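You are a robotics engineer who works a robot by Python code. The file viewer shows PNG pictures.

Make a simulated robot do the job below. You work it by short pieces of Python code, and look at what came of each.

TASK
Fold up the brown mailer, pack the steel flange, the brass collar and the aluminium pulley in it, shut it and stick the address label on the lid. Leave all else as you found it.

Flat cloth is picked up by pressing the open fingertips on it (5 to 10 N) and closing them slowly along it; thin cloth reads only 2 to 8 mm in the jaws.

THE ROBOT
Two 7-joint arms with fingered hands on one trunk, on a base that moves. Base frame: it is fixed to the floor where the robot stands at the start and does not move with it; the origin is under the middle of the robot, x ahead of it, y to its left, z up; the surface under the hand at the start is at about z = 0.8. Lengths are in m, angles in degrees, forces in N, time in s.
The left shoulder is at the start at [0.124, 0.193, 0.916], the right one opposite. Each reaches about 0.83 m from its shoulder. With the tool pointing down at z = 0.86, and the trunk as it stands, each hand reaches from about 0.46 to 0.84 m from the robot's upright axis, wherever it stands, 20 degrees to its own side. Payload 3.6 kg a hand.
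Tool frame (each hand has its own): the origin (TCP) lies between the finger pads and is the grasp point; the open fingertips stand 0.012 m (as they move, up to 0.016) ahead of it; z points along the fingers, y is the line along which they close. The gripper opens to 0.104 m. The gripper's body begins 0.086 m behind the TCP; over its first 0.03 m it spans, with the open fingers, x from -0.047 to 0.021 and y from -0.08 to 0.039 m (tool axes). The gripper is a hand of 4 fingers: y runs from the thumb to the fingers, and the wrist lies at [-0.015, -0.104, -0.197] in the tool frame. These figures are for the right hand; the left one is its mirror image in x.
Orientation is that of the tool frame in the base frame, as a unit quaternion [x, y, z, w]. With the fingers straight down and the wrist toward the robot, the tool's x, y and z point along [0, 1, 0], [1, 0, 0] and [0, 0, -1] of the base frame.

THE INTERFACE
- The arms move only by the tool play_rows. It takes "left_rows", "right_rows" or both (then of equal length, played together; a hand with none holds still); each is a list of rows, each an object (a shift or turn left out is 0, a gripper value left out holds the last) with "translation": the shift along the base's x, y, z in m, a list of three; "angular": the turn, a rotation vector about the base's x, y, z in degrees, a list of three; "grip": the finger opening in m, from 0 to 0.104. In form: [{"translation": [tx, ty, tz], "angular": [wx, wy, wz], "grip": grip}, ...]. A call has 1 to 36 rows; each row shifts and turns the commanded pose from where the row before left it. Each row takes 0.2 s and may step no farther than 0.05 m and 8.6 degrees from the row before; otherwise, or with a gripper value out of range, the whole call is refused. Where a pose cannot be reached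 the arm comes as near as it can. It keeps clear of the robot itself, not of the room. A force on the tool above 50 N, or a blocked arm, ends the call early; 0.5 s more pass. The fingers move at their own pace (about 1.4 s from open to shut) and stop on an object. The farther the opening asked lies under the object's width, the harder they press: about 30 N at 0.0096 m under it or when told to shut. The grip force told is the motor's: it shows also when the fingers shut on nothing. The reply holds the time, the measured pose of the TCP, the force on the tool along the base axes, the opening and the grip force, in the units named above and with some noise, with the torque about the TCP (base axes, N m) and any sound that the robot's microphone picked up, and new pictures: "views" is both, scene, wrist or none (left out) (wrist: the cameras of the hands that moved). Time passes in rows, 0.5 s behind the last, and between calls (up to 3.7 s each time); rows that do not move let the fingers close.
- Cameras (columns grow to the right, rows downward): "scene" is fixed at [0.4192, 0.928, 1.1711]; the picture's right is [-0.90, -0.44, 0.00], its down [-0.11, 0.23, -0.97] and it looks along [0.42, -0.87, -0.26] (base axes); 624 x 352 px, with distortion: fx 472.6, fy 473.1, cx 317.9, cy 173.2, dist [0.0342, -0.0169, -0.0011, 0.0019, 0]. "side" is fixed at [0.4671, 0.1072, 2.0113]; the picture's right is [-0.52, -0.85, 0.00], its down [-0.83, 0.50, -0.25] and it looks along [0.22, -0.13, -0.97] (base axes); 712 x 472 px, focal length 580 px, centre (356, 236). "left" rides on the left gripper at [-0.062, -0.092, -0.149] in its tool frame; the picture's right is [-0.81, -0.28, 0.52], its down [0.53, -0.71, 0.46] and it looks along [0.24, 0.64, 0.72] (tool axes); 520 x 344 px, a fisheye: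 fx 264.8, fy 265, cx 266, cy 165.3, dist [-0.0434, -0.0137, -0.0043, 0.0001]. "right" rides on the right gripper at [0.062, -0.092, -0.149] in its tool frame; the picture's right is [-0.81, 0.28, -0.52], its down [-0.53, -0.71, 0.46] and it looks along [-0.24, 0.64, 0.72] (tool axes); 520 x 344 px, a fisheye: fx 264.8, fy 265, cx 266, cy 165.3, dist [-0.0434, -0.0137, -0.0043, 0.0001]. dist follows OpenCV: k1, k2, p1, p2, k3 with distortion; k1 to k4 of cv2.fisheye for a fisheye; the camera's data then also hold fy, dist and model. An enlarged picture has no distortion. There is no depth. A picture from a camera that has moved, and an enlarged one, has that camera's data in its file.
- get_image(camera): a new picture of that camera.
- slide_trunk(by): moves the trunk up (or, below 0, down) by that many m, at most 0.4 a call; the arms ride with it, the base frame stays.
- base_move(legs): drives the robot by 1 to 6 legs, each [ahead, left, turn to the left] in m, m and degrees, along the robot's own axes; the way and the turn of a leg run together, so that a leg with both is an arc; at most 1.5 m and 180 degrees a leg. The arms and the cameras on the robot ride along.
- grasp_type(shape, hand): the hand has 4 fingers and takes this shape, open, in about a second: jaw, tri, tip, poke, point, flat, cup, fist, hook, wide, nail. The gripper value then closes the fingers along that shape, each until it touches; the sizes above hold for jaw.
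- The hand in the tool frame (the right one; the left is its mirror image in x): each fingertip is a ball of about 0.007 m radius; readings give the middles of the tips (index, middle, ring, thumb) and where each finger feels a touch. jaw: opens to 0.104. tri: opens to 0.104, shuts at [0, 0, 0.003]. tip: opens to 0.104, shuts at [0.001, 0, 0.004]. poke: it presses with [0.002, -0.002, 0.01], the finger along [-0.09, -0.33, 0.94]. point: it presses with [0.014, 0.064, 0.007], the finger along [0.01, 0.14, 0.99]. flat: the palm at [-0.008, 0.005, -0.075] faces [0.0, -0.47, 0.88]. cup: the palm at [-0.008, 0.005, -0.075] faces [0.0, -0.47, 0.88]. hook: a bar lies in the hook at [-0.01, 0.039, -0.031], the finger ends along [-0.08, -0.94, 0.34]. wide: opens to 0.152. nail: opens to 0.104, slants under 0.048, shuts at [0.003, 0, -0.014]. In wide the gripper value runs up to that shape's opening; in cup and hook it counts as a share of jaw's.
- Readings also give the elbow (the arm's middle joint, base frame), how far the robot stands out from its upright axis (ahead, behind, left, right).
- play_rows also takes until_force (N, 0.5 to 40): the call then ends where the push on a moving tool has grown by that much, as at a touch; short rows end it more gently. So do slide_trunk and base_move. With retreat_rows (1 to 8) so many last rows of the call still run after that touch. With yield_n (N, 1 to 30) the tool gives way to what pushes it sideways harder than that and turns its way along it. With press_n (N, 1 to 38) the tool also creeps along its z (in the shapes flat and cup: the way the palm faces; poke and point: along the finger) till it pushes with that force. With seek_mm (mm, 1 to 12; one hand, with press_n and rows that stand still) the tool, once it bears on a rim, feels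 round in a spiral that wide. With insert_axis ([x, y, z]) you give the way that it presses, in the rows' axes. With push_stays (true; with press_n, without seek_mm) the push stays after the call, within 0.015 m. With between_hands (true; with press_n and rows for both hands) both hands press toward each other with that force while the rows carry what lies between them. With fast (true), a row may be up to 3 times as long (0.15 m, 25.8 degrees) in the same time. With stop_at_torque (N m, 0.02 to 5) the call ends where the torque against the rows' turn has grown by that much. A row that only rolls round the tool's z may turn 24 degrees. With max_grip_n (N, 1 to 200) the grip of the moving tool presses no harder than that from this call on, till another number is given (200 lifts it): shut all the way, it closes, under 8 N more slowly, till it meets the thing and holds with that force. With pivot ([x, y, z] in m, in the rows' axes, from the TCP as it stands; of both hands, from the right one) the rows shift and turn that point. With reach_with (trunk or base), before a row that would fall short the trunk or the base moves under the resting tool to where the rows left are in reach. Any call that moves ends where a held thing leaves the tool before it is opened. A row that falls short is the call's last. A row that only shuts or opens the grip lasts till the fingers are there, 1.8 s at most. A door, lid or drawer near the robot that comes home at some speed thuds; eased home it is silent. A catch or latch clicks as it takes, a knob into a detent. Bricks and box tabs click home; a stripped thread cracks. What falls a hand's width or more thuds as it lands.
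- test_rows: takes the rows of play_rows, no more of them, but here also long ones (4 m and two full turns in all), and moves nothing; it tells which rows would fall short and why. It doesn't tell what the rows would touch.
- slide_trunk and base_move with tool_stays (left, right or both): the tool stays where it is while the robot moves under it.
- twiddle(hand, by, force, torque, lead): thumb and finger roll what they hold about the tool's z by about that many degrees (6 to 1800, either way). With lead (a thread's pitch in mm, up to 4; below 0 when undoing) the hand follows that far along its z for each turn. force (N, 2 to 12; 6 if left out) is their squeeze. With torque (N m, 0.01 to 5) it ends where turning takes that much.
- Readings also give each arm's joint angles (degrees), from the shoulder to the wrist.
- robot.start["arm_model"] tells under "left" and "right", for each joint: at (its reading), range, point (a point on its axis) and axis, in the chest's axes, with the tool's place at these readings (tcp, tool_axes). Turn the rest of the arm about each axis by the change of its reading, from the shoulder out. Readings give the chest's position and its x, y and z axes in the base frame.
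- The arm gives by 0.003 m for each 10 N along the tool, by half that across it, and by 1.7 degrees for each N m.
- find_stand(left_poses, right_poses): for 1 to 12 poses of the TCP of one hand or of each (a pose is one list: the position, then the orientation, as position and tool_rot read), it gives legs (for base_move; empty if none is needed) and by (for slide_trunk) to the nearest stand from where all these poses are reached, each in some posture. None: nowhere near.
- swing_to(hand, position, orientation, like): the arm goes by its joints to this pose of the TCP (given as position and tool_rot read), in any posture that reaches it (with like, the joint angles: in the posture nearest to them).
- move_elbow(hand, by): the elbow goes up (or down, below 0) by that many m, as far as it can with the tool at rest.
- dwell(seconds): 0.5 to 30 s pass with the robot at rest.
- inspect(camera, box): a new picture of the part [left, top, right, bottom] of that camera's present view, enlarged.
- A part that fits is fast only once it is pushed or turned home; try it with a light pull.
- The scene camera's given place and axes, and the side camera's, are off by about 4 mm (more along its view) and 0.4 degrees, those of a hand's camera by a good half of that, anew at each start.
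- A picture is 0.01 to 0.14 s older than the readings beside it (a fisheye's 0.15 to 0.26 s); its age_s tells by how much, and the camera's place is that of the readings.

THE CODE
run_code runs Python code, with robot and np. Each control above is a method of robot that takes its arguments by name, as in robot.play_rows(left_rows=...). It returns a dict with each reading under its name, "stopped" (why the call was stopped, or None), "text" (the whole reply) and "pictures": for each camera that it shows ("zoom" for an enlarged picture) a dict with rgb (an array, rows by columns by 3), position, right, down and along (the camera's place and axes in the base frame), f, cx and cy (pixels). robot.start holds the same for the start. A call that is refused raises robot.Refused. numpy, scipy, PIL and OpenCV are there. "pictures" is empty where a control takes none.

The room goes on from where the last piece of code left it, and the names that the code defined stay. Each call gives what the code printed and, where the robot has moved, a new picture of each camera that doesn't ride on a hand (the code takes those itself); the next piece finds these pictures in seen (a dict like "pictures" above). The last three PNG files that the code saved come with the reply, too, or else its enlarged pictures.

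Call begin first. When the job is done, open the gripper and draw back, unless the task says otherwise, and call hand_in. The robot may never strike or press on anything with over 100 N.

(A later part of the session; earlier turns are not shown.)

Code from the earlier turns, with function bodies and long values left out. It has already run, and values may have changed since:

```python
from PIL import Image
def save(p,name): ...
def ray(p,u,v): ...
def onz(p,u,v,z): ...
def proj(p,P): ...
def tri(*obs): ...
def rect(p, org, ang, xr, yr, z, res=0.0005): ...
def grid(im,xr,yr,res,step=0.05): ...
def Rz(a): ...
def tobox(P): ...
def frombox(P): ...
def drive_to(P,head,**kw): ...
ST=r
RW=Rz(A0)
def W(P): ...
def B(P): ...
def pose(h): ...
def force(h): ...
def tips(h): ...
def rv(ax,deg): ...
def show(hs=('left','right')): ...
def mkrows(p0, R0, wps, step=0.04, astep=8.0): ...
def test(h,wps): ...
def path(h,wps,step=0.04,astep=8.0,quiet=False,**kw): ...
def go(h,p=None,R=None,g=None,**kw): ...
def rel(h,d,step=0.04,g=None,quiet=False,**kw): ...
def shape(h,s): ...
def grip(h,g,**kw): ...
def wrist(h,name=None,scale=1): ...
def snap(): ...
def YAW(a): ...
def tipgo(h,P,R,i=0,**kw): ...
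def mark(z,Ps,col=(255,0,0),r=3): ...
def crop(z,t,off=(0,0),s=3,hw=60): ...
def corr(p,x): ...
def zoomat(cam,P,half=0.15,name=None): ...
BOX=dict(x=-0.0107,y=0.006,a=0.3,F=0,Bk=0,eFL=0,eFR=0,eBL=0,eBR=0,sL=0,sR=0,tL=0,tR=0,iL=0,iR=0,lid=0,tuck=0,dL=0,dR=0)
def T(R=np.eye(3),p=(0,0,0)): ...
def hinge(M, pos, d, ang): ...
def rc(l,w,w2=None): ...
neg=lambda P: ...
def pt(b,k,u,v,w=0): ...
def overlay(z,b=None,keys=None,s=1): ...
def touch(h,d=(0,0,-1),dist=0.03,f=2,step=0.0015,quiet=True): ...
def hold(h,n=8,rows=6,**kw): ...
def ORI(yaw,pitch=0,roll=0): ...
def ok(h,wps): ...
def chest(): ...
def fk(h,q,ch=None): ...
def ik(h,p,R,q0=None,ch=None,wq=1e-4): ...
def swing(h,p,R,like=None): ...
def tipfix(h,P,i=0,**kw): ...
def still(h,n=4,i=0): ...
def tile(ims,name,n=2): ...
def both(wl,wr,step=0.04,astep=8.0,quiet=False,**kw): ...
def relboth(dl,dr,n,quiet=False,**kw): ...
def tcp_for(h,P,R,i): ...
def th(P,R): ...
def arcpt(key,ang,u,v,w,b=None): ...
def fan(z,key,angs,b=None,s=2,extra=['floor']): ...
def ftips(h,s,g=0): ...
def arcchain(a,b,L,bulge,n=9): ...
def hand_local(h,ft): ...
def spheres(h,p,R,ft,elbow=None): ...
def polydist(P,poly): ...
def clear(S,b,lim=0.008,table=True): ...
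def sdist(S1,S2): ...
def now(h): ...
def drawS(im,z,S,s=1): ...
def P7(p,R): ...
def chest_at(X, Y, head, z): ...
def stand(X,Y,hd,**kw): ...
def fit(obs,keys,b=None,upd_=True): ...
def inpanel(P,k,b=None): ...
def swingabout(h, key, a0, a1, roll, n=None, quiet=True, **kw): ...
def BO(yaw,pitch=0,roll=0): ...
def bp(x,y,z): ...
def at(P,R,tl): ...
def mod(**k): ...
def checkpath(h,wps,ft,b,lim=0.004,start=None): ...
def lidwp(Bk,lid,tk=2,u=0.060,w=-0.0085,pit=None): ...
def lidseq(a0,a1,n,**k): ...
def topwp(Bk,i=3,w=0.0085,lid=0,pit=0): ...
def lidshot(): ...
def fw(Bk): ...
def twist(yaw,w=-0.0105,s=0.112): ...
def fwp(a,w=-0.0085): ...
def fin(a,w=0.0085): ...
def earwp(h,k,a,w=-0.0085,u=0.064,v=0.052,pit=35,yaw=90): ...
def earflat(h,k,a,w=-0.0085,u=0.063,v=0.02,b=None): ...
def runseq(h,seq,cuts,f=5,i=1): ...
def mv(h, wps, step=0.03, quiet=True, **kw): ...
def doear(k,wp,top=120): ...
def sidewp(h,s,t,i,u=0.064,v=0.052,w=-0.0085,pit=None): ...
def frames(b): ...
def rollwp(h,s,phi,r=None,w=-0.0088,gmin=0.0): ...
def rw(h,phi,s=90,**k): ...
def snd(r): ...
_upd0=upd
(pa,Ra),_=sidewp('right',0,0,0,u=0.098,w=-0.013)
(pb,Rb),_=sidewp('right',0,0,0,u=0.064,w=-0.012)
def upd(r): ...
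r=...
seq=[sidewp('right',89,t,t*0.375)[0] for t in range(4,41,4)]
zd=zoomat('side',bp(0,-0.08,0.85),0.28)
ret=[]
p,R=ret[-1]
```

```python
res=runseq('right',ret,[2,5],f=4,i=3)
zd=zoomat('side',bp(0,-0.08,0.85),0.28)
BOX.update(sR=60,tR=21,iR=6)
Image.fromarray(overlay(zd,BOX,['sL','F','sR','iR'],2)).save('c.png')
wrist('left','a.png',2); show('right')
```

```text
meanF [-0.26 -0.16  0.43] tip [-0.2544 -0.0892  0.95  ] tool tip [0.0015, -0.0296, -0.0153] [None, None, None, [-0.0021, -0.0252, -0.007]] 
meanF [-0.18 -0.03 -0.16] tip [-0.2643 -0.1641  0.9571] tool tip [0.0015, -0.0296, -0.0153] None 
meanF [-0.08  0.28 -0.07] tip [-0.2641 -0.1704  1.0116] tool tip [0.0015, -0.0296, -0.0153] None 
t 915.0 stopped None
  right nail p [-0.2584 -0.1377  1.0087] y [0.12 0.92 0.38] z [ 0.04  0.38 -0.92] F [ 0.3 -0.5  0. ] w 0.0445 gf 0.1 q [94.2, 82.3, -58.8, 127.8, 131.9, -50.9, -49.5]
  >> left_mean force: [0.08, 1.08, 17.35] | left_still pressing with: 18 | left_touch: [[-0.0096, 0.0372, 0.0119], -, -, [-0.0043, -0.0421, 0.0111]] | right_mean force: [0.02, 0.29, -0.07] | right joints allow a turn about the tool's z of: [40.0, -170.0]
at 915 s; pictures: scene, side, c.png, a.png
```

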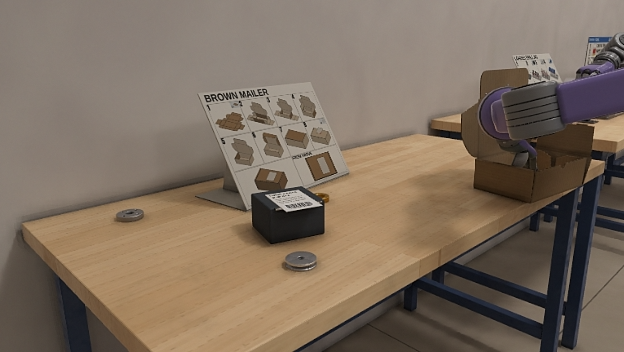

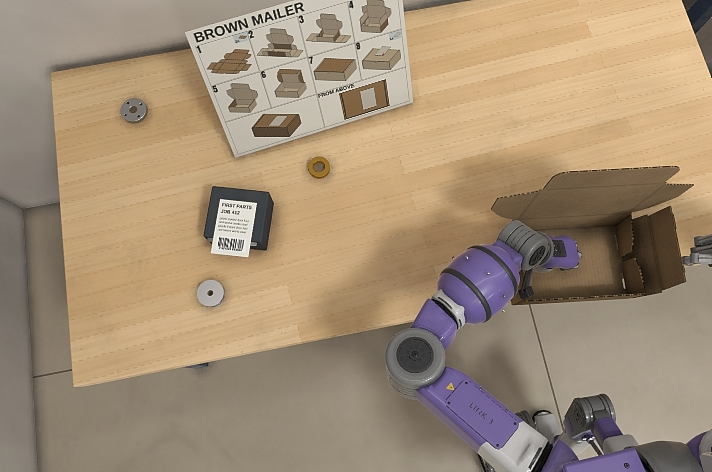

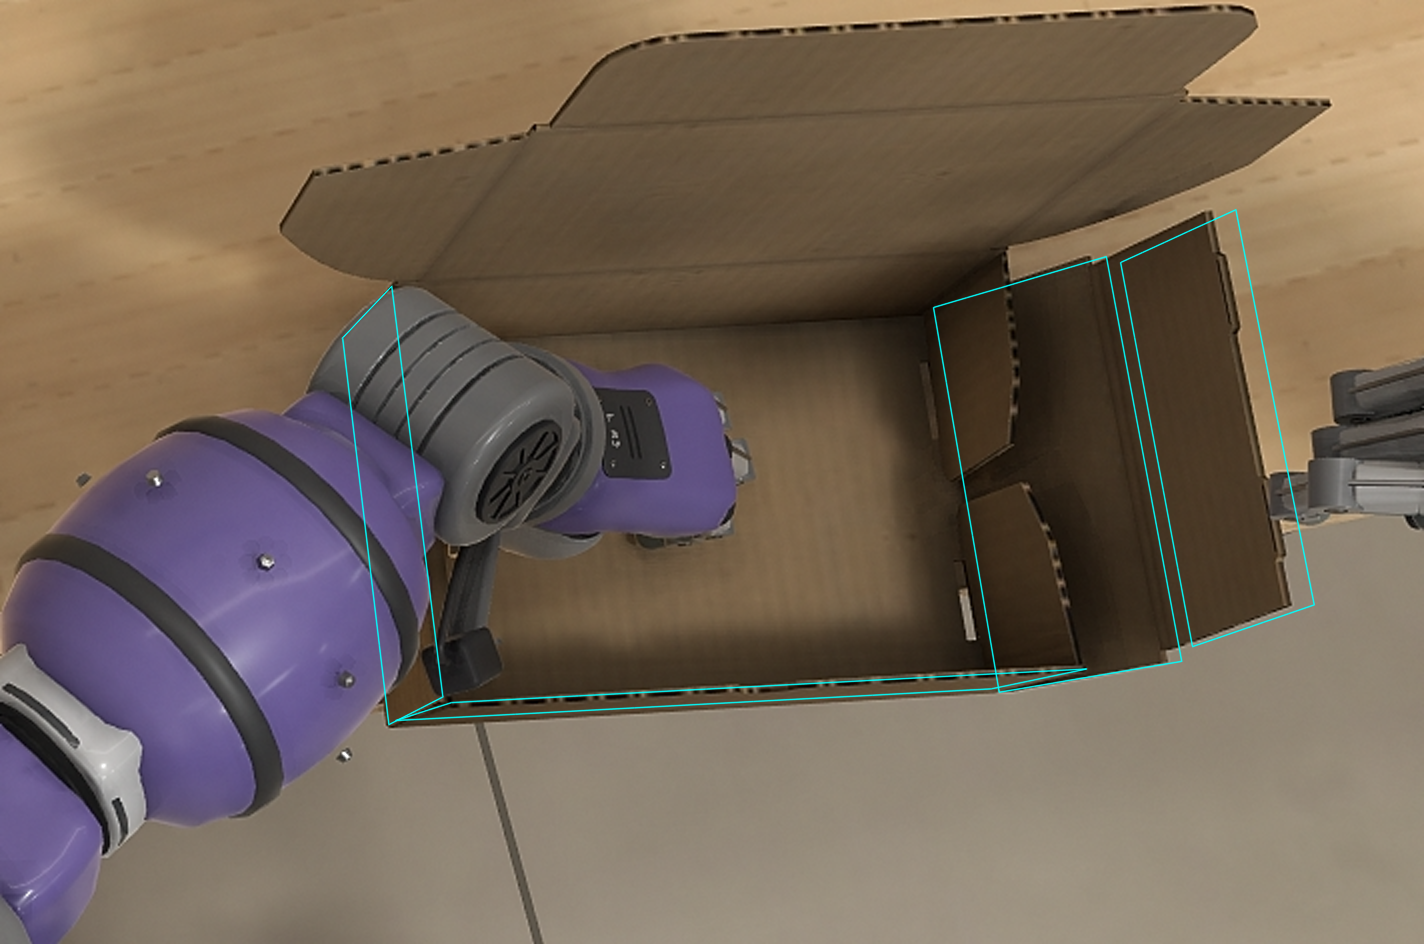

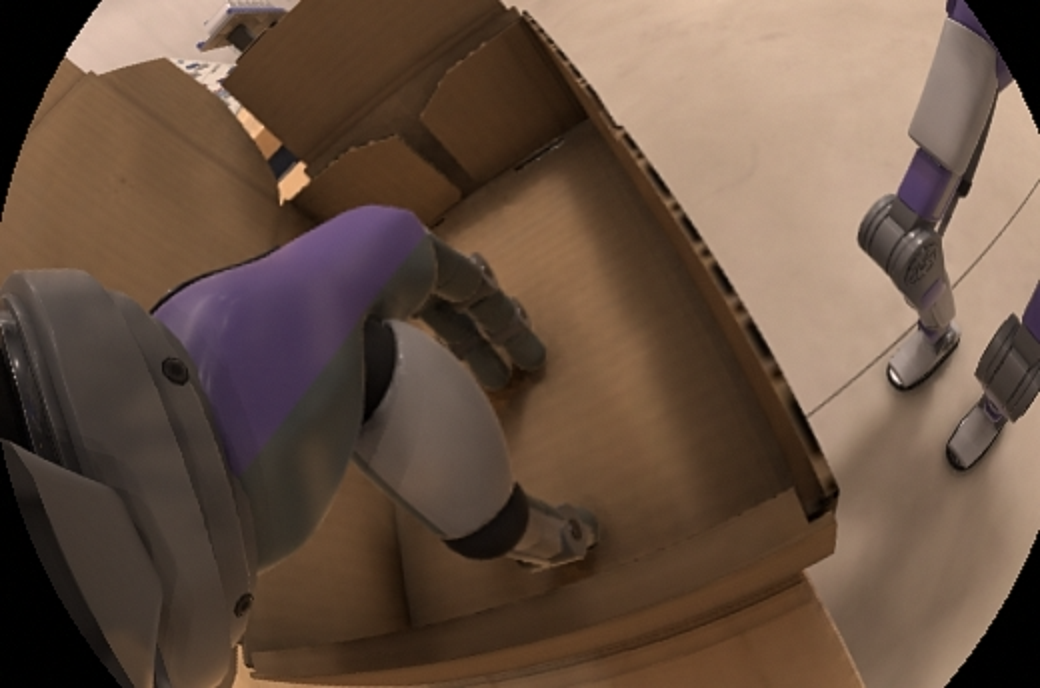

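```python
fit([(zd,2,1210,212,'iR',0.0765,0.0735),(zd,2,1290,604,'iR',0.0765,-0.0735),(zd,2,1088,258,'sR',0.078,0.0805),(zd,2,1163,662,'sR',0.078,-0.0805)],['sR','tR'])
ft=ftips('right','jaw',0.06)
s0=BOX['sR']; ph0=BOX['tR']+BOX['iR']
(p1,R1,g1),_=rollwp('right',s0,ph0,w=-0.022)
p,R=pose('right')
wr=[(p+[0,-0.03,0.0],R),(p1+[0,0,0.07],R1),(p1,R1)]
print(p,p1)
checkpath('right',wr,ft,BOX)
SEQ=[(s0,ph0),(72,ph0+2),(78,ph0+5),(84,ph0+8),(88,40),(90,50),(90,60),(90,70),(90,80),(90,88),(90,95),(90,104),(90,114),(90,124),(90,135),(90,146),(90,157),(90,168)]
for s,phi in SEQ:
    (p,R,g),b=rollwp('right',s,phi); S=spheres('right',p,R,ftips('right','jaw',g)); print(round(s),round(phi),round(g,3),clear(S,b,0.004),sdist(S,now('left')))
ok('right',wr+[rollwp('right',s,phi)[0][:2] for s,phi in SEQ])
```

```text
{'sR': 67.4729, 'tR': 15.1031} [ 0.4 -2.1 -0.5 -0.1  0.2 -1.7  0.2 -0.7]
[-0.2584 -0.1377  1.0087] [-0.2238 -0.2078  0.9319]
clear
67 21 0.06 iR/mid:-2 iR/ring:-1 iR/idxtip:0 iR/midtip:0 iR/ringtip:1 iR/idx:1 ('midtip', 'mid', np.float64(0.156))
72 23 0.06 iR/mid:-1 iR/idxtip:0 iR/midtip:0 iR/ring:1 iR/ringtip:1 iR/idx:2 ('midtip', 'mid', np.float64(0.145))
78 26 0.06 iR/mid:0 iR/idxtip:0 iR/midtip:0 iR/ringtip:1 iR/ring:2 iR/idx:3 ('midtip', 'mid', np.float64(0.129))
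84 29 0.06 iR/idxtip:0 iR/midtip:0 iR/mid:1 iR/ringtip:2 ('midtip', 'mid', np.float64(0.112))
88 40 0.06 iR/idxtip:0 iR/midtip:0 iR/ringtip:3 iR/mid:4 ('midtip', 'mid', np.float64(0.09))
90 50 0.06 iR/idxtip:0 iR/midtip:0 iR/ringtip:3 ('midtip', 'mid', np.float64(0.074))
90 60 0.06 iR/idxtip:0 iR/midtip:0 iR/ringtip:3 ('mid', 'mid', np.float64(0.063))
90 70 0.06 iR/idxtip:0 iR/midtip:0 iR/ringtip:4 ('mid', 'mid', np.float64(0.052))
90 80 0.06 iR/idxtip:0 iR/midtip:0 ('mid', 'mid', np.float64(0.042))
90 88 0.06 iR/idxtip:0 iR/midtip:0 ('mid', 'mid', np.float64(0.036))
90 95 0.06 iR/idxtip:0 iR/midtip:0 tR/thtip:2 sR/thtip:3 ('mid', 'mid', np.float64(0.032))
90 104 0.059 iR/idxtip:0 iR/midtip:0 sR/thtip:1 tR/thtip:1 ('mid', 'mid', np.float64(0.028))
90 114 0.056 iR/idxtip:0 iR/midtip:0 sR/thtip:1 ('mid', 'mid', np.float64(0.029))
90 124 0.051 iR/idxtip:0 iR/midtip:0 sR/thtip:0 ('mid', 'mid', np.float64(0.03))
90 135 0.044 iR/idxtip:0 iR/midtip:0 sR/thtip:0 iR/ringtip:4 ('mid', 'mid', np.float64(0.034))
90 146 0.036 iR/midtip:0 iR/idxtip:0 sR/thtip:0 iR/ringtip:3 ('mid', 'mid', np.float64(0.04))
90 157 0.027 iR/midtip:0 iR/idxtip:0 sR/thtip:0 iR/ringtip:3 ('mid', 'mid', np.float64(0.046))
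90 168 0.019 iR/midtip:0 iR/idxtip:0 sR/thtip:0 iR/ringtip:2 ('mid', 'mid', np.float64(0.053))
every row is in reach
at 915 s; pictures: scene, side
```

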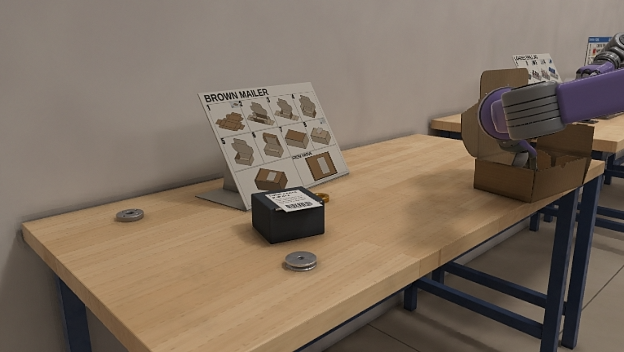

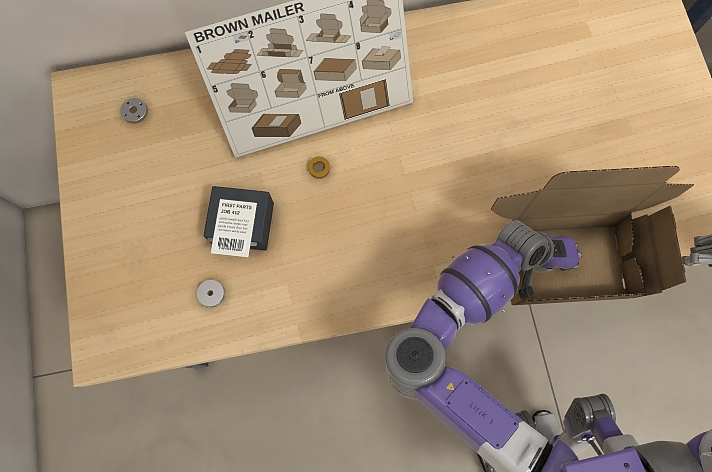

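```python
mv('right',wr[:1],until_force=4); shape('right','jaw'); grip('right',0.06)
r=mv('right',wr[1:],until_force=3)
if not r['stopped']:
    seq=[rollwp('right',s,phi)[0][:2] for s,phi in SEQ[:11]]
    res=runseq('right',seq,[4,8],f=7,i=1)
    print(force('left'))
zd=zoomat('side',bp(0,-0.08,0.85),0.28)
Image.fromarray(overlay(zd,rollwp('right',90,95)[1],['sL','F','sR','iR'],2)).save('c.png')
wrist('right','a.png',2)
```

```text
right jaw [[0.0063, 0.0557, 0.0025], [-0.0107, 0.0524, 0.0041], [-0.0281, 0.0531, 0.0017], [0.0013, -0.0588, 0.0021]]
right w 0.0599 gf 0.1 [[0.0059, 0.037, 0.0039], [-0.0119, 0.0377, 0.0045], [-0.027, 0.0379, 0.0001], [0.0001, -0.0376, 0.0034]]
meanF [ 0.08 -0.28  0.15] tip [-0.1999 -0.1106  0.9465] tool tip [-0.0104, 0.0375, 0.0037] None 
meanF [ 0.07 -0.5   1.35] tip [-0.1926 -0.0625  0.9124] tool tip [-0.0104, 0.0375, 0.0037] [[0.0099, 0.0413, 0.0106], None, None, None] 
meanF [-0.11 -0.56  2.04] tip [-0.1926 -0.0549  0.8851] tool tip [-0.0104, 0.0366, 0.0042] [None, [-0.0072, 0.0376, 0.0121], None, None] 
[-0.3621  0.3986 16.6   ]
at 935 s; pictures: scene, side, c.png, a.png
```

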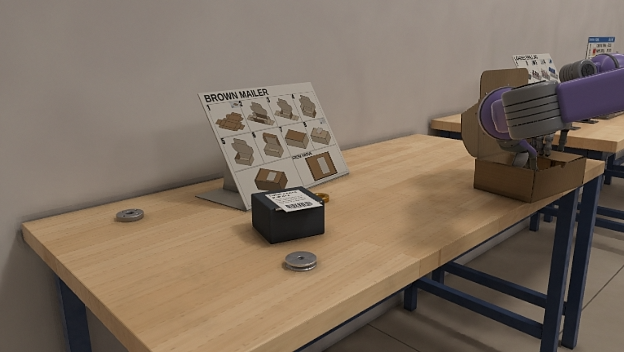

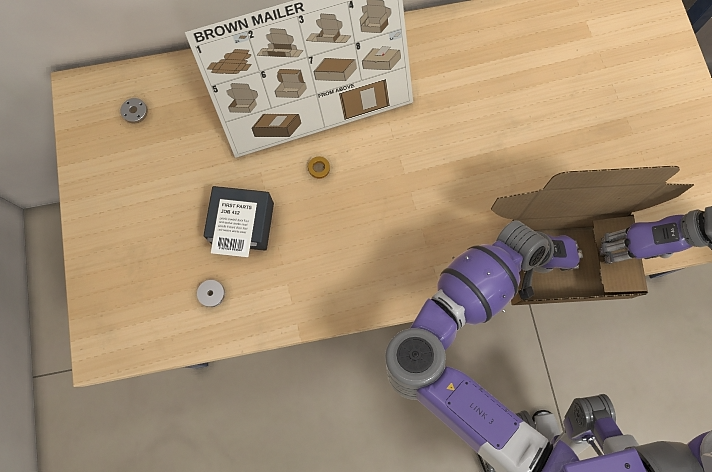

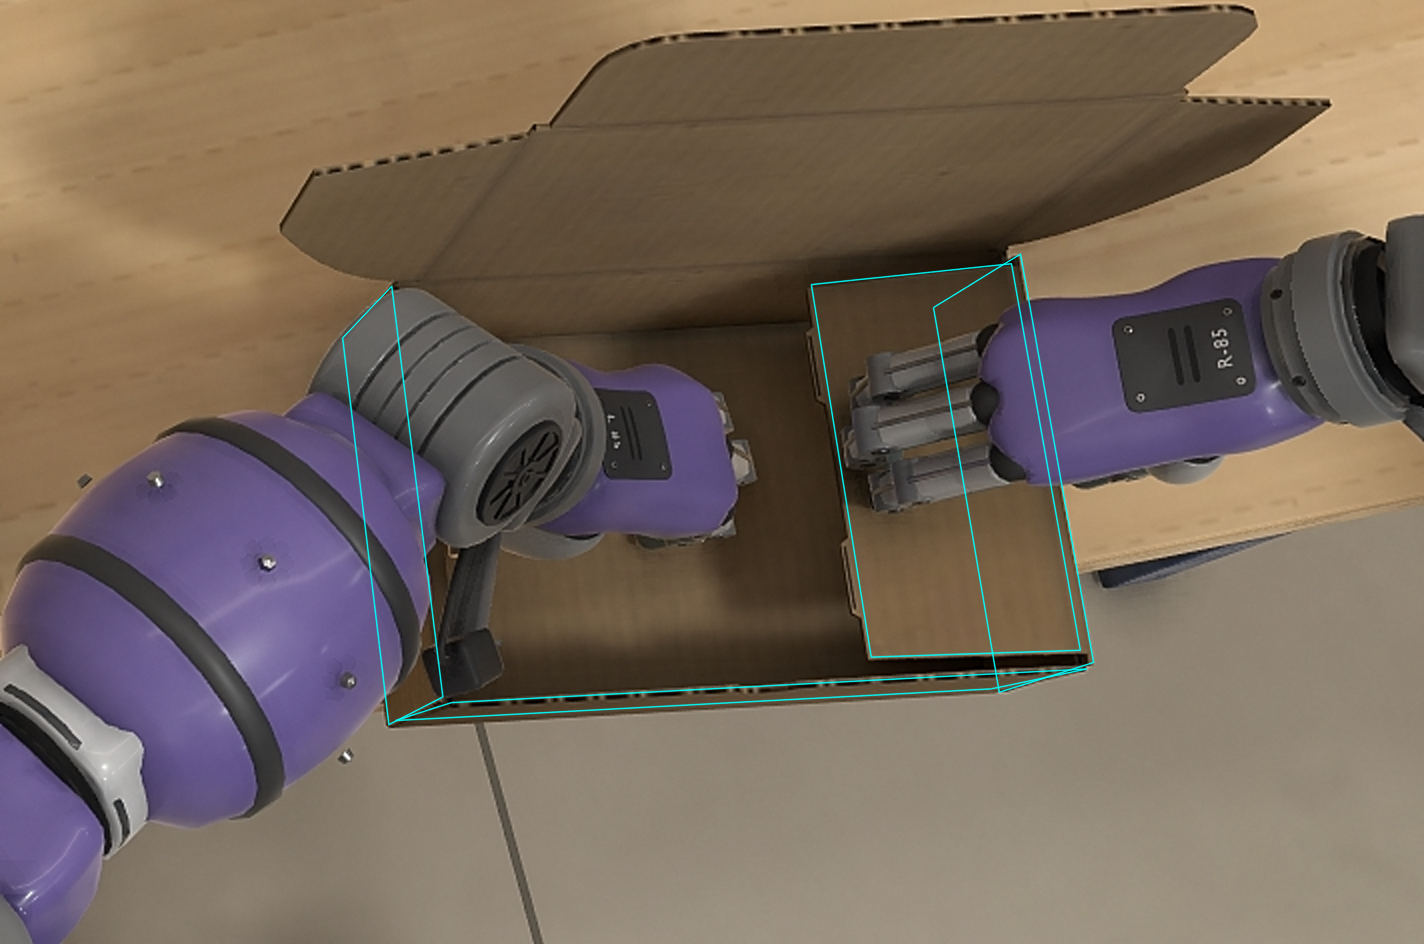

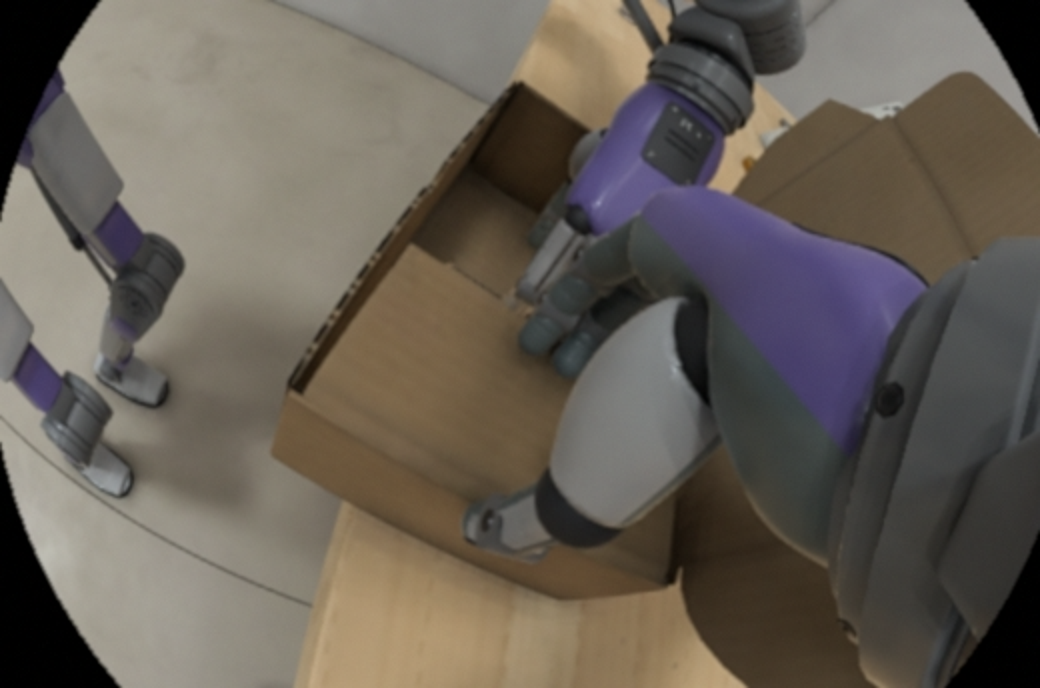

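```python
for ph in [104,114,124,135,146,157,166]:
    p,R,g=rw('right',ph)
    if ph==104: g=0.06
    r=path('right',[(p,R,g)],step=0.008,quiet=True,until_force=8,max_grip_n=15)
    print(ph,round(g,4),(r['stopped'] or '')[:70]); still('right',i=1); print(ST['right_grip_width'],ST['right_grip_force'],inpanel(tips('right')[3],'floor',BOX))
    if r['stopped'] and 'force' in r['stopped']: break
wrist('left','a.png',2)
```

```text
104 0.06 
meanF [-0.48 -0.32  1.85] tip [-0.1912 -0.053   0.8754] tool tip [-0.0115, 0.0367, 0.0048] [None, [-0.0112, 0.0374, 0.012], None, [-0.0002, -0.0317, 0.0027]] 
0.0599 0.1 [-0.007  -0.1312  0.0758]
114 0.0558 
meanF [-0.1  -1.21  1.83] tip [-0.1943 -0.0597  0.8679] tool tip [-0.0111, 0.033, 0.0028] [None, [-0.0108, 0.0318, 0.0123], None, [0.0005, -0.0278, 0.0034]] 
0.0524 0.3 [-0.0088 -0.131   0.0664]
124 0.0507 
meanF [-0.31  0.19  2.34] tip [-0.1929 -0.0639  0.8551] tool tip [-0.011, 0.0325, 0.0037] [None, [-0.0119, 0.031, 0.0124], None, None] 
0.049 0.5 [-0.0065 -0.1325  0.0545]
135 0.0437 
meanF [-0.17 -1.07  2.62] tip [-0.1957 -0.0727  0.8487] tool tip [-0.0109, 0.027, 0.0045] [[0.0057, 0.0215, 0.0081], [-0.0127, 0.0255, 0.0115], None, [-0.0004, -0.0218, 0.0025]] 
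0.0413 0.6 [-0.0076 -0.1333  0.0494]
146 0.0357 stopped in row 1 (right hand): the force on the tool changed by as muc
meanF [-0.9  -2.82  4.29] tip [-0.1931 -0.0748  0.8451] tool tip [-0.0111, 0.0253, 0.0042] [[0.0054, 0.0202, 0.0079], [-0.0118, 0.0197, 0.008], None, [-0.0003, -0.0197, 0.0028]] 
0.0359 0.8 [-0.0041 -0.1301  0.0449]
at 945 s; pictures: scene, side, a.png
```

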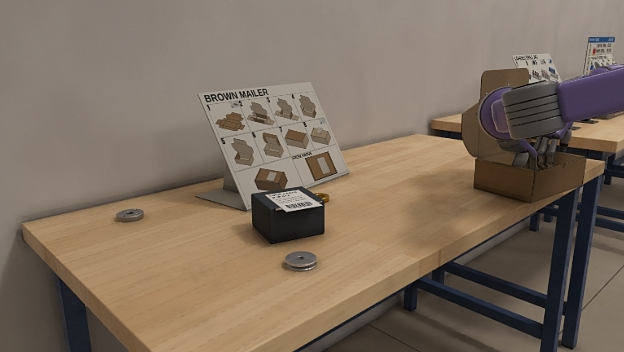

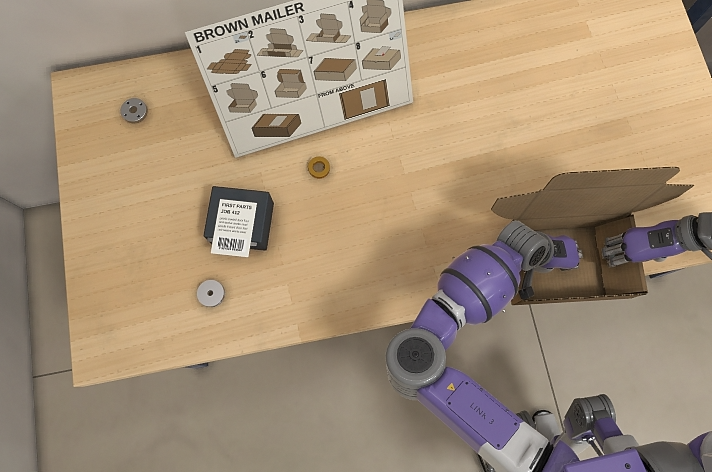

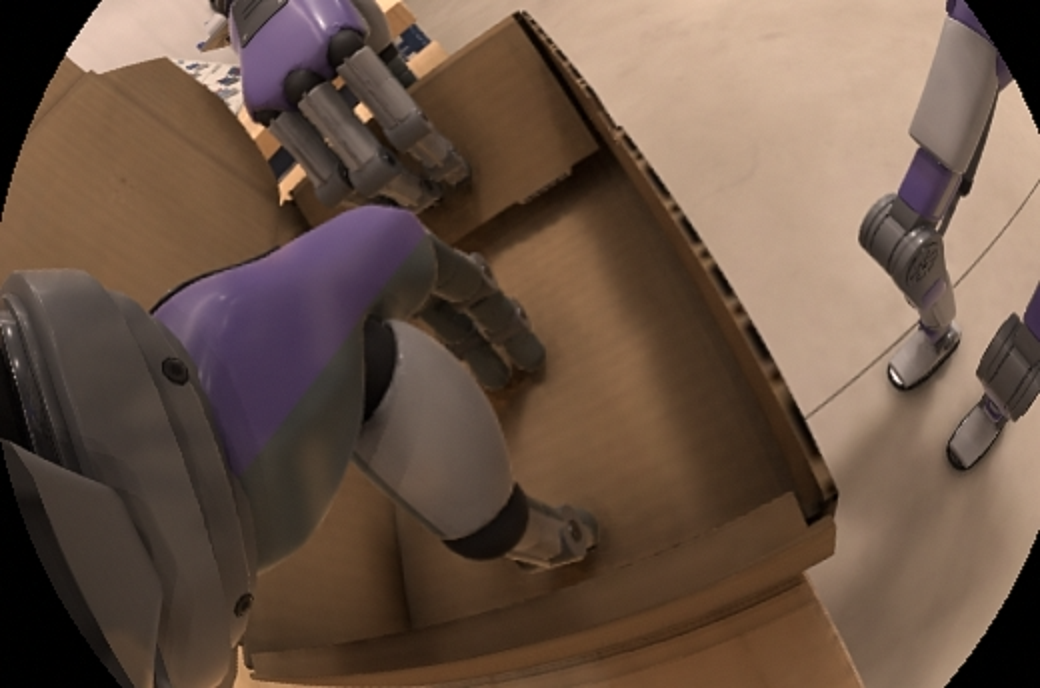

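```python
for ph in [146,156,165]:
    p,R,g=rw('right',ph)
    r=path('right',[(p,R)],step=0.004,quiet=True,until_force=10,max_grip_n=15)
    if r['stopped'] and 'force' in r['stopped']: print('stop'); break
    if ph>146: grip('right',g)
    print(ph,round(g,4),(r['stopped'] or '')[:70]); still('right',i=1); print(ST['right_grip_width'],ST['right_grip_force'],inpanel(tips('right')[3],'floor',BOX))
wrist('left','a.png',2)
```

```text
146 0.0357 stopped in row 2 (right hand): the held thing left the tool; the comma
meanF [0.17 1.42 0.84] tip [-0.1949 -0.0783  0.8423] tool tip [-0.012, 0.0252, 0.0042] [[0.0056, 0.0196, 0.0081], [-0.0119, 0.0207, 0.0091], None, None] 
0.0341 0.1 [-0.0077 -0.1332  0.0415]
right w 0.0273 gf 7.1 [[0.0061, 0.0205, 0.0039], [-0.0115, 0.0198, 0.0034], [-0.0273, 0.0178, 0.0004], [-0.0001, -0.0192, 0.0015]]
156 0.0279 
meanF [-0.15 -1.05  1.57] tip [-0.1951 -0.0858  0.8414] tool tip [-0.0111, 0.0214, 0.0044] [[0.0061, 0.0156, 0.007], [-0.0101, 0.0151, 0.0065], [-0.0284, 0.0135, 0.0024], [-0.0006, -0.0156, 0.003]] 
0.0264 0.7 [-0.0063 -0.1326  0.0409]
right w 0.0224 gf 8.6 [[0.0055, 0.018, 0.0038], [-0.0115, 0.0179, 0.003], [-0.0272, 0.0176, 0.0002], [0.0001, -0.0168, 0.0031]]
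165 0.0209 stopped in row 2 (right hand): the held thing left the tool; the comma
meanF [-0.16 -1.81  0.19] tip [-0.1972 -0.0918  0.8356] tool tip [-0.0114, 0.0179, 0.0037] [[0.0056, 0.0127, 0.0053], [-0.0108, 0.0136, 0.0058], [-0.0271, 0.0115, 0.0021], [-0.0003, -0.0125, 0.0025]] 
0.0227 6.9 [-0.0073 -0.1315  0.0349]
at 954 s; pictures: scene, side, a.png
```

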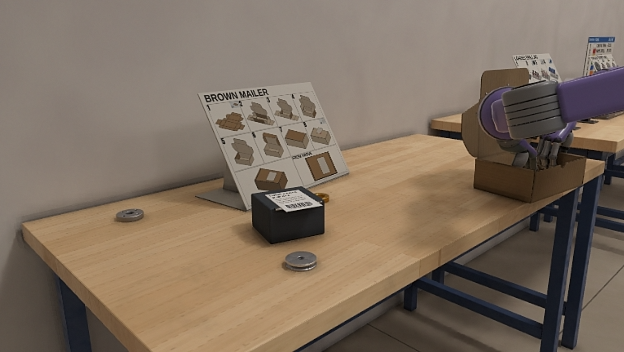

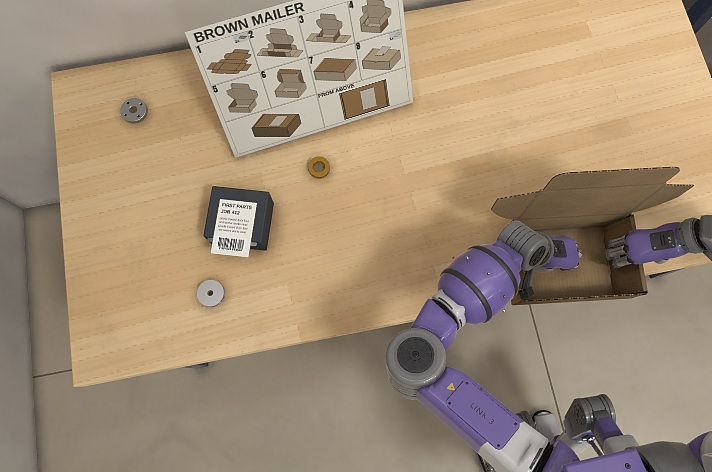

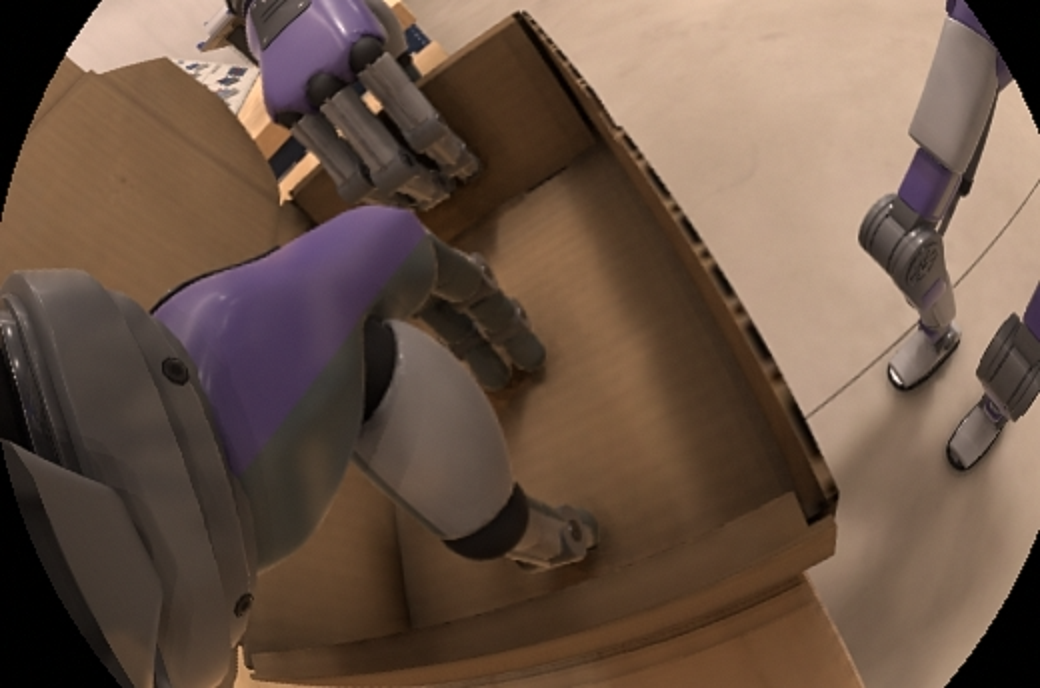

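```python
ey=rv('z',BOX['a'])@np.array([0,1,0.])
for n in [22,30,30]:
    p,R=pose('right')
    r=upd(robot.play_rows(right_rows=[{'grip':0.0,'translation':list(RW@(-ey*0.001))},{},{},{}],max_grip_n=n)); still('right',i=1); print(n,ST['right_grip_width'],ST['right_grip_force'],inpanel(tips('right')[3],'floor',BOX))
    f=(RW.T@np.array(ST['right_mean force']))@ey
    if abs(f)>2: path('right',[(pose('right')[0]+ey*np.clip(f*0.0005,-0.002,0.002),R)],quiet=True); still('right',i=1); print(ST['right_grip_width'])
    if ST['right_grip_width']<0.0105: break
z=robot.inspect(camera='left',box=[190,10,310,130])['pictures']['zoom']; Image.fromarray(z['rgb']).resize((1040,1040),Image.BICUBIC).save('a.png')
```

```text
meanF [-0.68 -2.98  0.22] tip [-0.1966 -0.0943  0.8366] tool tip [-0.0119, 0.017, 0.0036] [[0.0059, 0.0118, 0.0036], [-0.0112, 0.0122, 0.0043], [-0.0276, 0.0108, 0.0015], [0.0004, -0.0113, 0.0016]] 
22 0.0207 21.7 [-0.0067 -0.1315  0.0364]
meanF [ 0.09 -0.39 -0.13] tip [-0.1983 -0.0943  0.8377] tool tip [-0.0103, 0.0168, 0.0028] [[0.0068, 0.0115, 0.0057], [-0.0098, 0.0119, 0.0033], [-0.0268, 0.0106, 0.0012], [0.0002, -0.0108, 0.0012]] 
0.0191
meanF [-0.5  -4.47 -0.13] tip [-0.1992 -0.102   0.8372] tool tip [-0.0116, 0.0122, 0.0018] [[0.0076, 0.0074, 0.0031], [-0.0108, 0.0064, 0.001], [-0.0274, 0.007, -0.0003], [0.0004, -0.0074, 0.0022]] 
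30 0.0131 30.0 [-0.0081 -0.1289  0.0356]
meanF [-0.66 -4.22 -0.02] tip [-0.2004 -0.108   0.8357] tool tip [-0.0112, 0.0097, 0.0027] [[0.0047, 0.0049, 0.0026], [-0.0115, 0.0048, 0.0021], [-0.0274, 0.0054, -0.001], [0.0, -0.0038, 0.0013]] 
0.0088
at 961 s; pictures: scene, side, a.png
```

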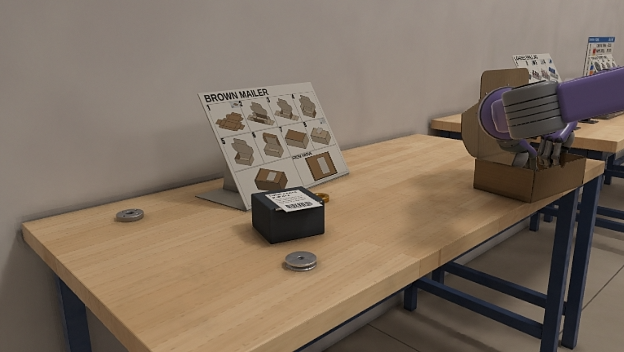

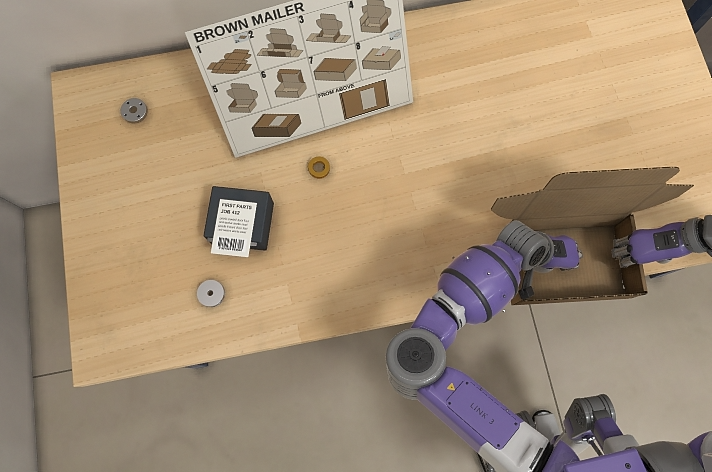

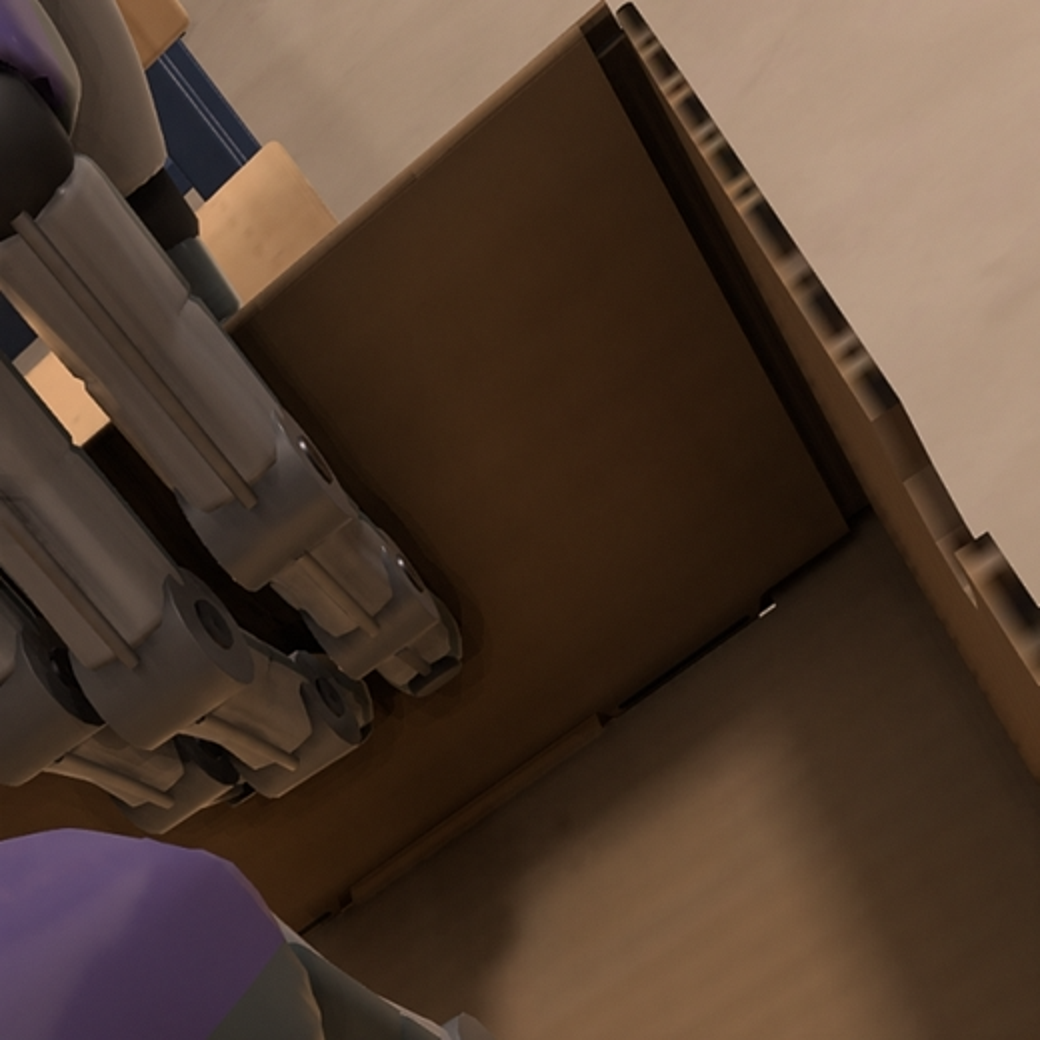

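```python
p,R=pose('right'); path('right',[(p-ey*0.0015,R)],quiet=True); still('right',i=1)
grip('right',0.02); still('right',i=1)
grip('right',0.045); still('right',i=1)
z=robot.inspect(camera='left',box=[190,10,310,130])['pictures']['zoom']; Image.fromarray(z['rgb']).resize((1040,1040),Image.BICUBIC).save('a.png')
```

```text
meanF [-1.73 -1.94  0.  ] tip [-0.2003 -0.1085  0.8357] tool tip [-0.0112, 0.0097, 0.0027] [[0.0051, 0.0061, 0.0028], [-0.0116, 0.0056, 0.0019], [-0.0263, 0.0061, -0.0007], [-0.0002, -0.0039, 0.0013]] 
HEARD click, click
right w 0.0213 gf 0.1 [[0.0058, 0.0161, 0.0044], [-0.0108, 0.0158, 0.0034], [-0.0268, 0.0166, 0.0003], [0.0006, -0.0176, 0.0011]]
meanF [0.18 0.09 0.16] tip [-0.1984 -0.0993  0.8371] tool tip [-0.0117, 0.0171, 0.0028] None 
right w 0.0442 gf 0.0 [[0.0062, 0.0298, 0.0044], [-0.0116, 0.0301, 0.0034], [-0.028, 0.0301, 0.0006], [0.0001, -0.0293, 0.0029]]
meanF [-0.   -0.04 -0.28] tip [-0.1968 -0.0864  0.8365] tool tip [-0.0116, 0.0301, 0.0034] None
at 966 s; pictures: scene, side, a.png
```

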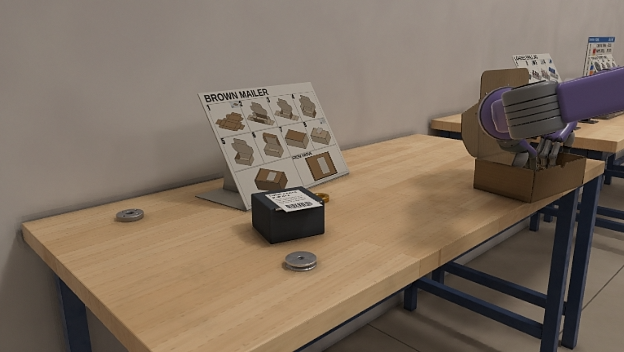

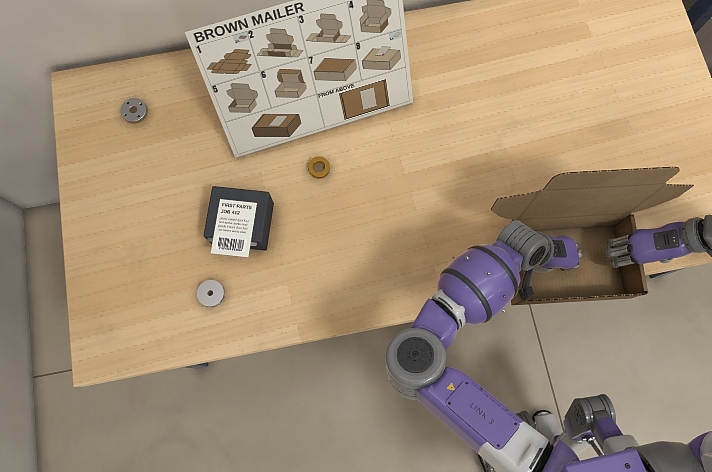

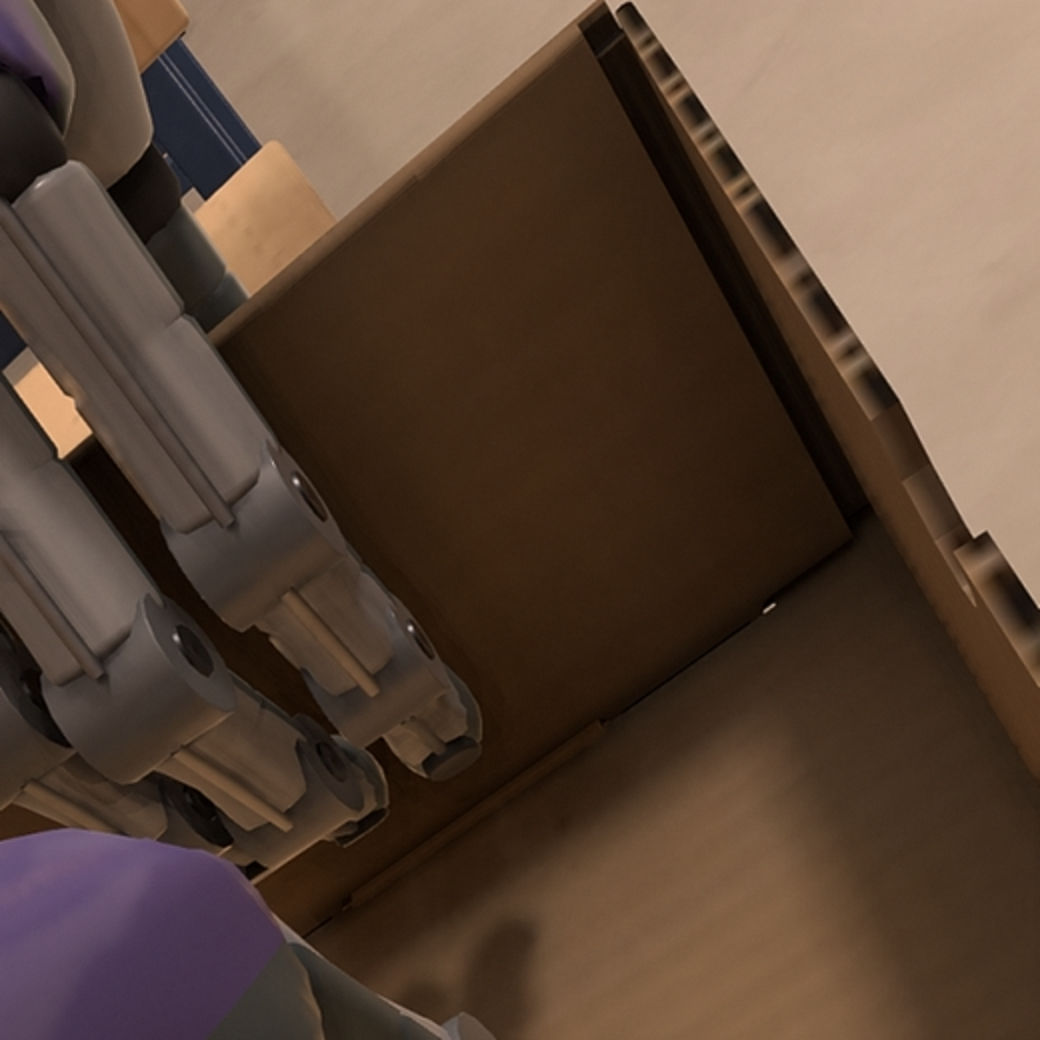

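```python
BOX.update(sR=90,tR=90,iR=90,eFR=90,eBR=90)
pl,Rl=pose('left')
path('left',[(pl+[0,0,0.015],Rl)],step=0.008,quiet=True)
Pw=bp(0,0.120,0.845); Rw=BO(-90)
wl=[(pl+[0,0,0.10],Rl),(Pw+[0,0,0.07],Rw),(Pw,Rw)]
if checkpath('left',wl,ftips('left','jaw',0.06),BOX): mv('left',wl,until_force=4)
grip('left',0.0,max_grip_n=10); 
p,R=pose('right'); print(inpanel(p,'floor',BOX))
path('right',[(bp(0,-0.1205,0.845),BO(90))],quiet=True,until_force=4)
grip('right',0.0,max_grip_n=10)
print(force('left'),force('right'))
```

```text
clear
left w 0.0051 gf 10.4 [[-0.006, 0.0081, 0.0043], [0.011, 0.0093, 0.0045], [0.0273, 0.008, 0.0004], [0.0004, -0.012, 0.0031]]
[-0.0076 -0.1212  0.0373]
right w 0.007 gf 9.8 [[0.0058, 0.0114, 0.0043], [-0.0102, 0.0124, 0.0032], [-0.0278, 0.0118, 0.0005], [0.0002, -0.0078, 0.0032]]
[ 0.5495 -0.3287 -0.8   ] [ 0.1985 -0.2462  0.1   ]
at 984 s; pictures: scene, side
```

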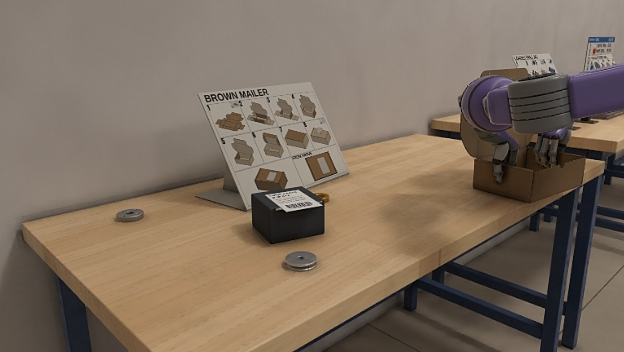

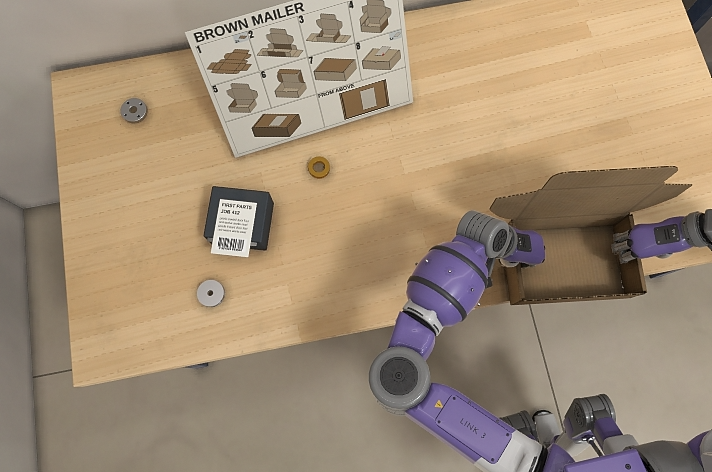

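```python
def carry(dx,dy,da,n=12,dz=0.0005,**kw):
    c=np.array([BOX['x'],BOX['y'],0]); W_={}
    for h in ('left','right'):
        p,R=pose(h); W_[h]=[(c+rv('z',da*t)@(p-c)+np.array([dx*t,dy*t,dz]),rv('z',da*t)@R) for t in np.linspace(0,1,n+1)[1:]]
    r=both(W_['left'],W_['right'],step=0.05,quiet=True,**kw); print(r['stopped'])
    if not r['stopped']: BOX['x']+=dx; BOX['y']+=dy; BOX['a']+=da
    return r
r=carry(0.058,0,7.65,n=16,until_force=8)
print(force('left'),force('right'))
upd(robot.play_rows(left_rows=[{'grip':0.04}],right_rows=[{'grip':0.04}]))
pl,Rl=pose('left'); pr,Rr=pose('right')
both([(pl+[0,0,0.08],Rl),(pl+[-0.06,0.1,0.11],Rl)],[(pr+[0,0,0.08],Rr),(pr+[-0.06,-0.1,0.11],Rr)],step=0.02,until_force=4)
zd=zoomat('side',bp(0,0,0.88),0.26)
Image.fromarray(overlay(zd,BOX,['sL','tL','F','Bk','sR','tR','lid','tuck','dL','dR'],2)).save('c.png')
z=robot.inspect(camera='scene',box=[190,75,350,215])['pictures']['zoom']; Image.fromarray(z['rgb']).resize((z['rgb'].shape[1]*2,z['rgb'].shape[0]*2),Image.BICUBIC).save('a.png')
z=robot.inspect(camera='side',box=[180,0,420,160])['pictures']['zoom']; Image.fromarray(z['rgb']).resize((z['rgb'].shape[1]*2,z['rgb'].shape[0]*2),Image.BICUBIC).save('b.png')
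```

```text
None
[0.235  0.5145 0.5   ] [-0.5971 -0.1159  0.    ]
t 998.0 stopped None
  left jaw p [-0.1902  0.2259  0.9554] y [ 0. -1. -0.] z [-0.  0. -1.] F [-0.6  0.2 -0.5] w 0.0378 gf 0.1 q [113.1, 66.5, -78.9, 103.6, 119.0, -74.2, -57.7]
  right jaw p [-0.1895 -0.2156  0.9559] y [0. 1. 0.] z [-0.  0. -1.] F [0.4 0.6 0.3] w 0.0385 gf 0.0 q [104.0, 69.9, -67.8, 106.9, 116.5, -75.6, -54.1]
  >> left joints allow a turn about the tool's z of: [140.0, -210.0] | right joints allow a turn about the tool's z of: [190.0, -140.0]
at 998 s; pictures: scene, side, c.png, a.png, b.png
```

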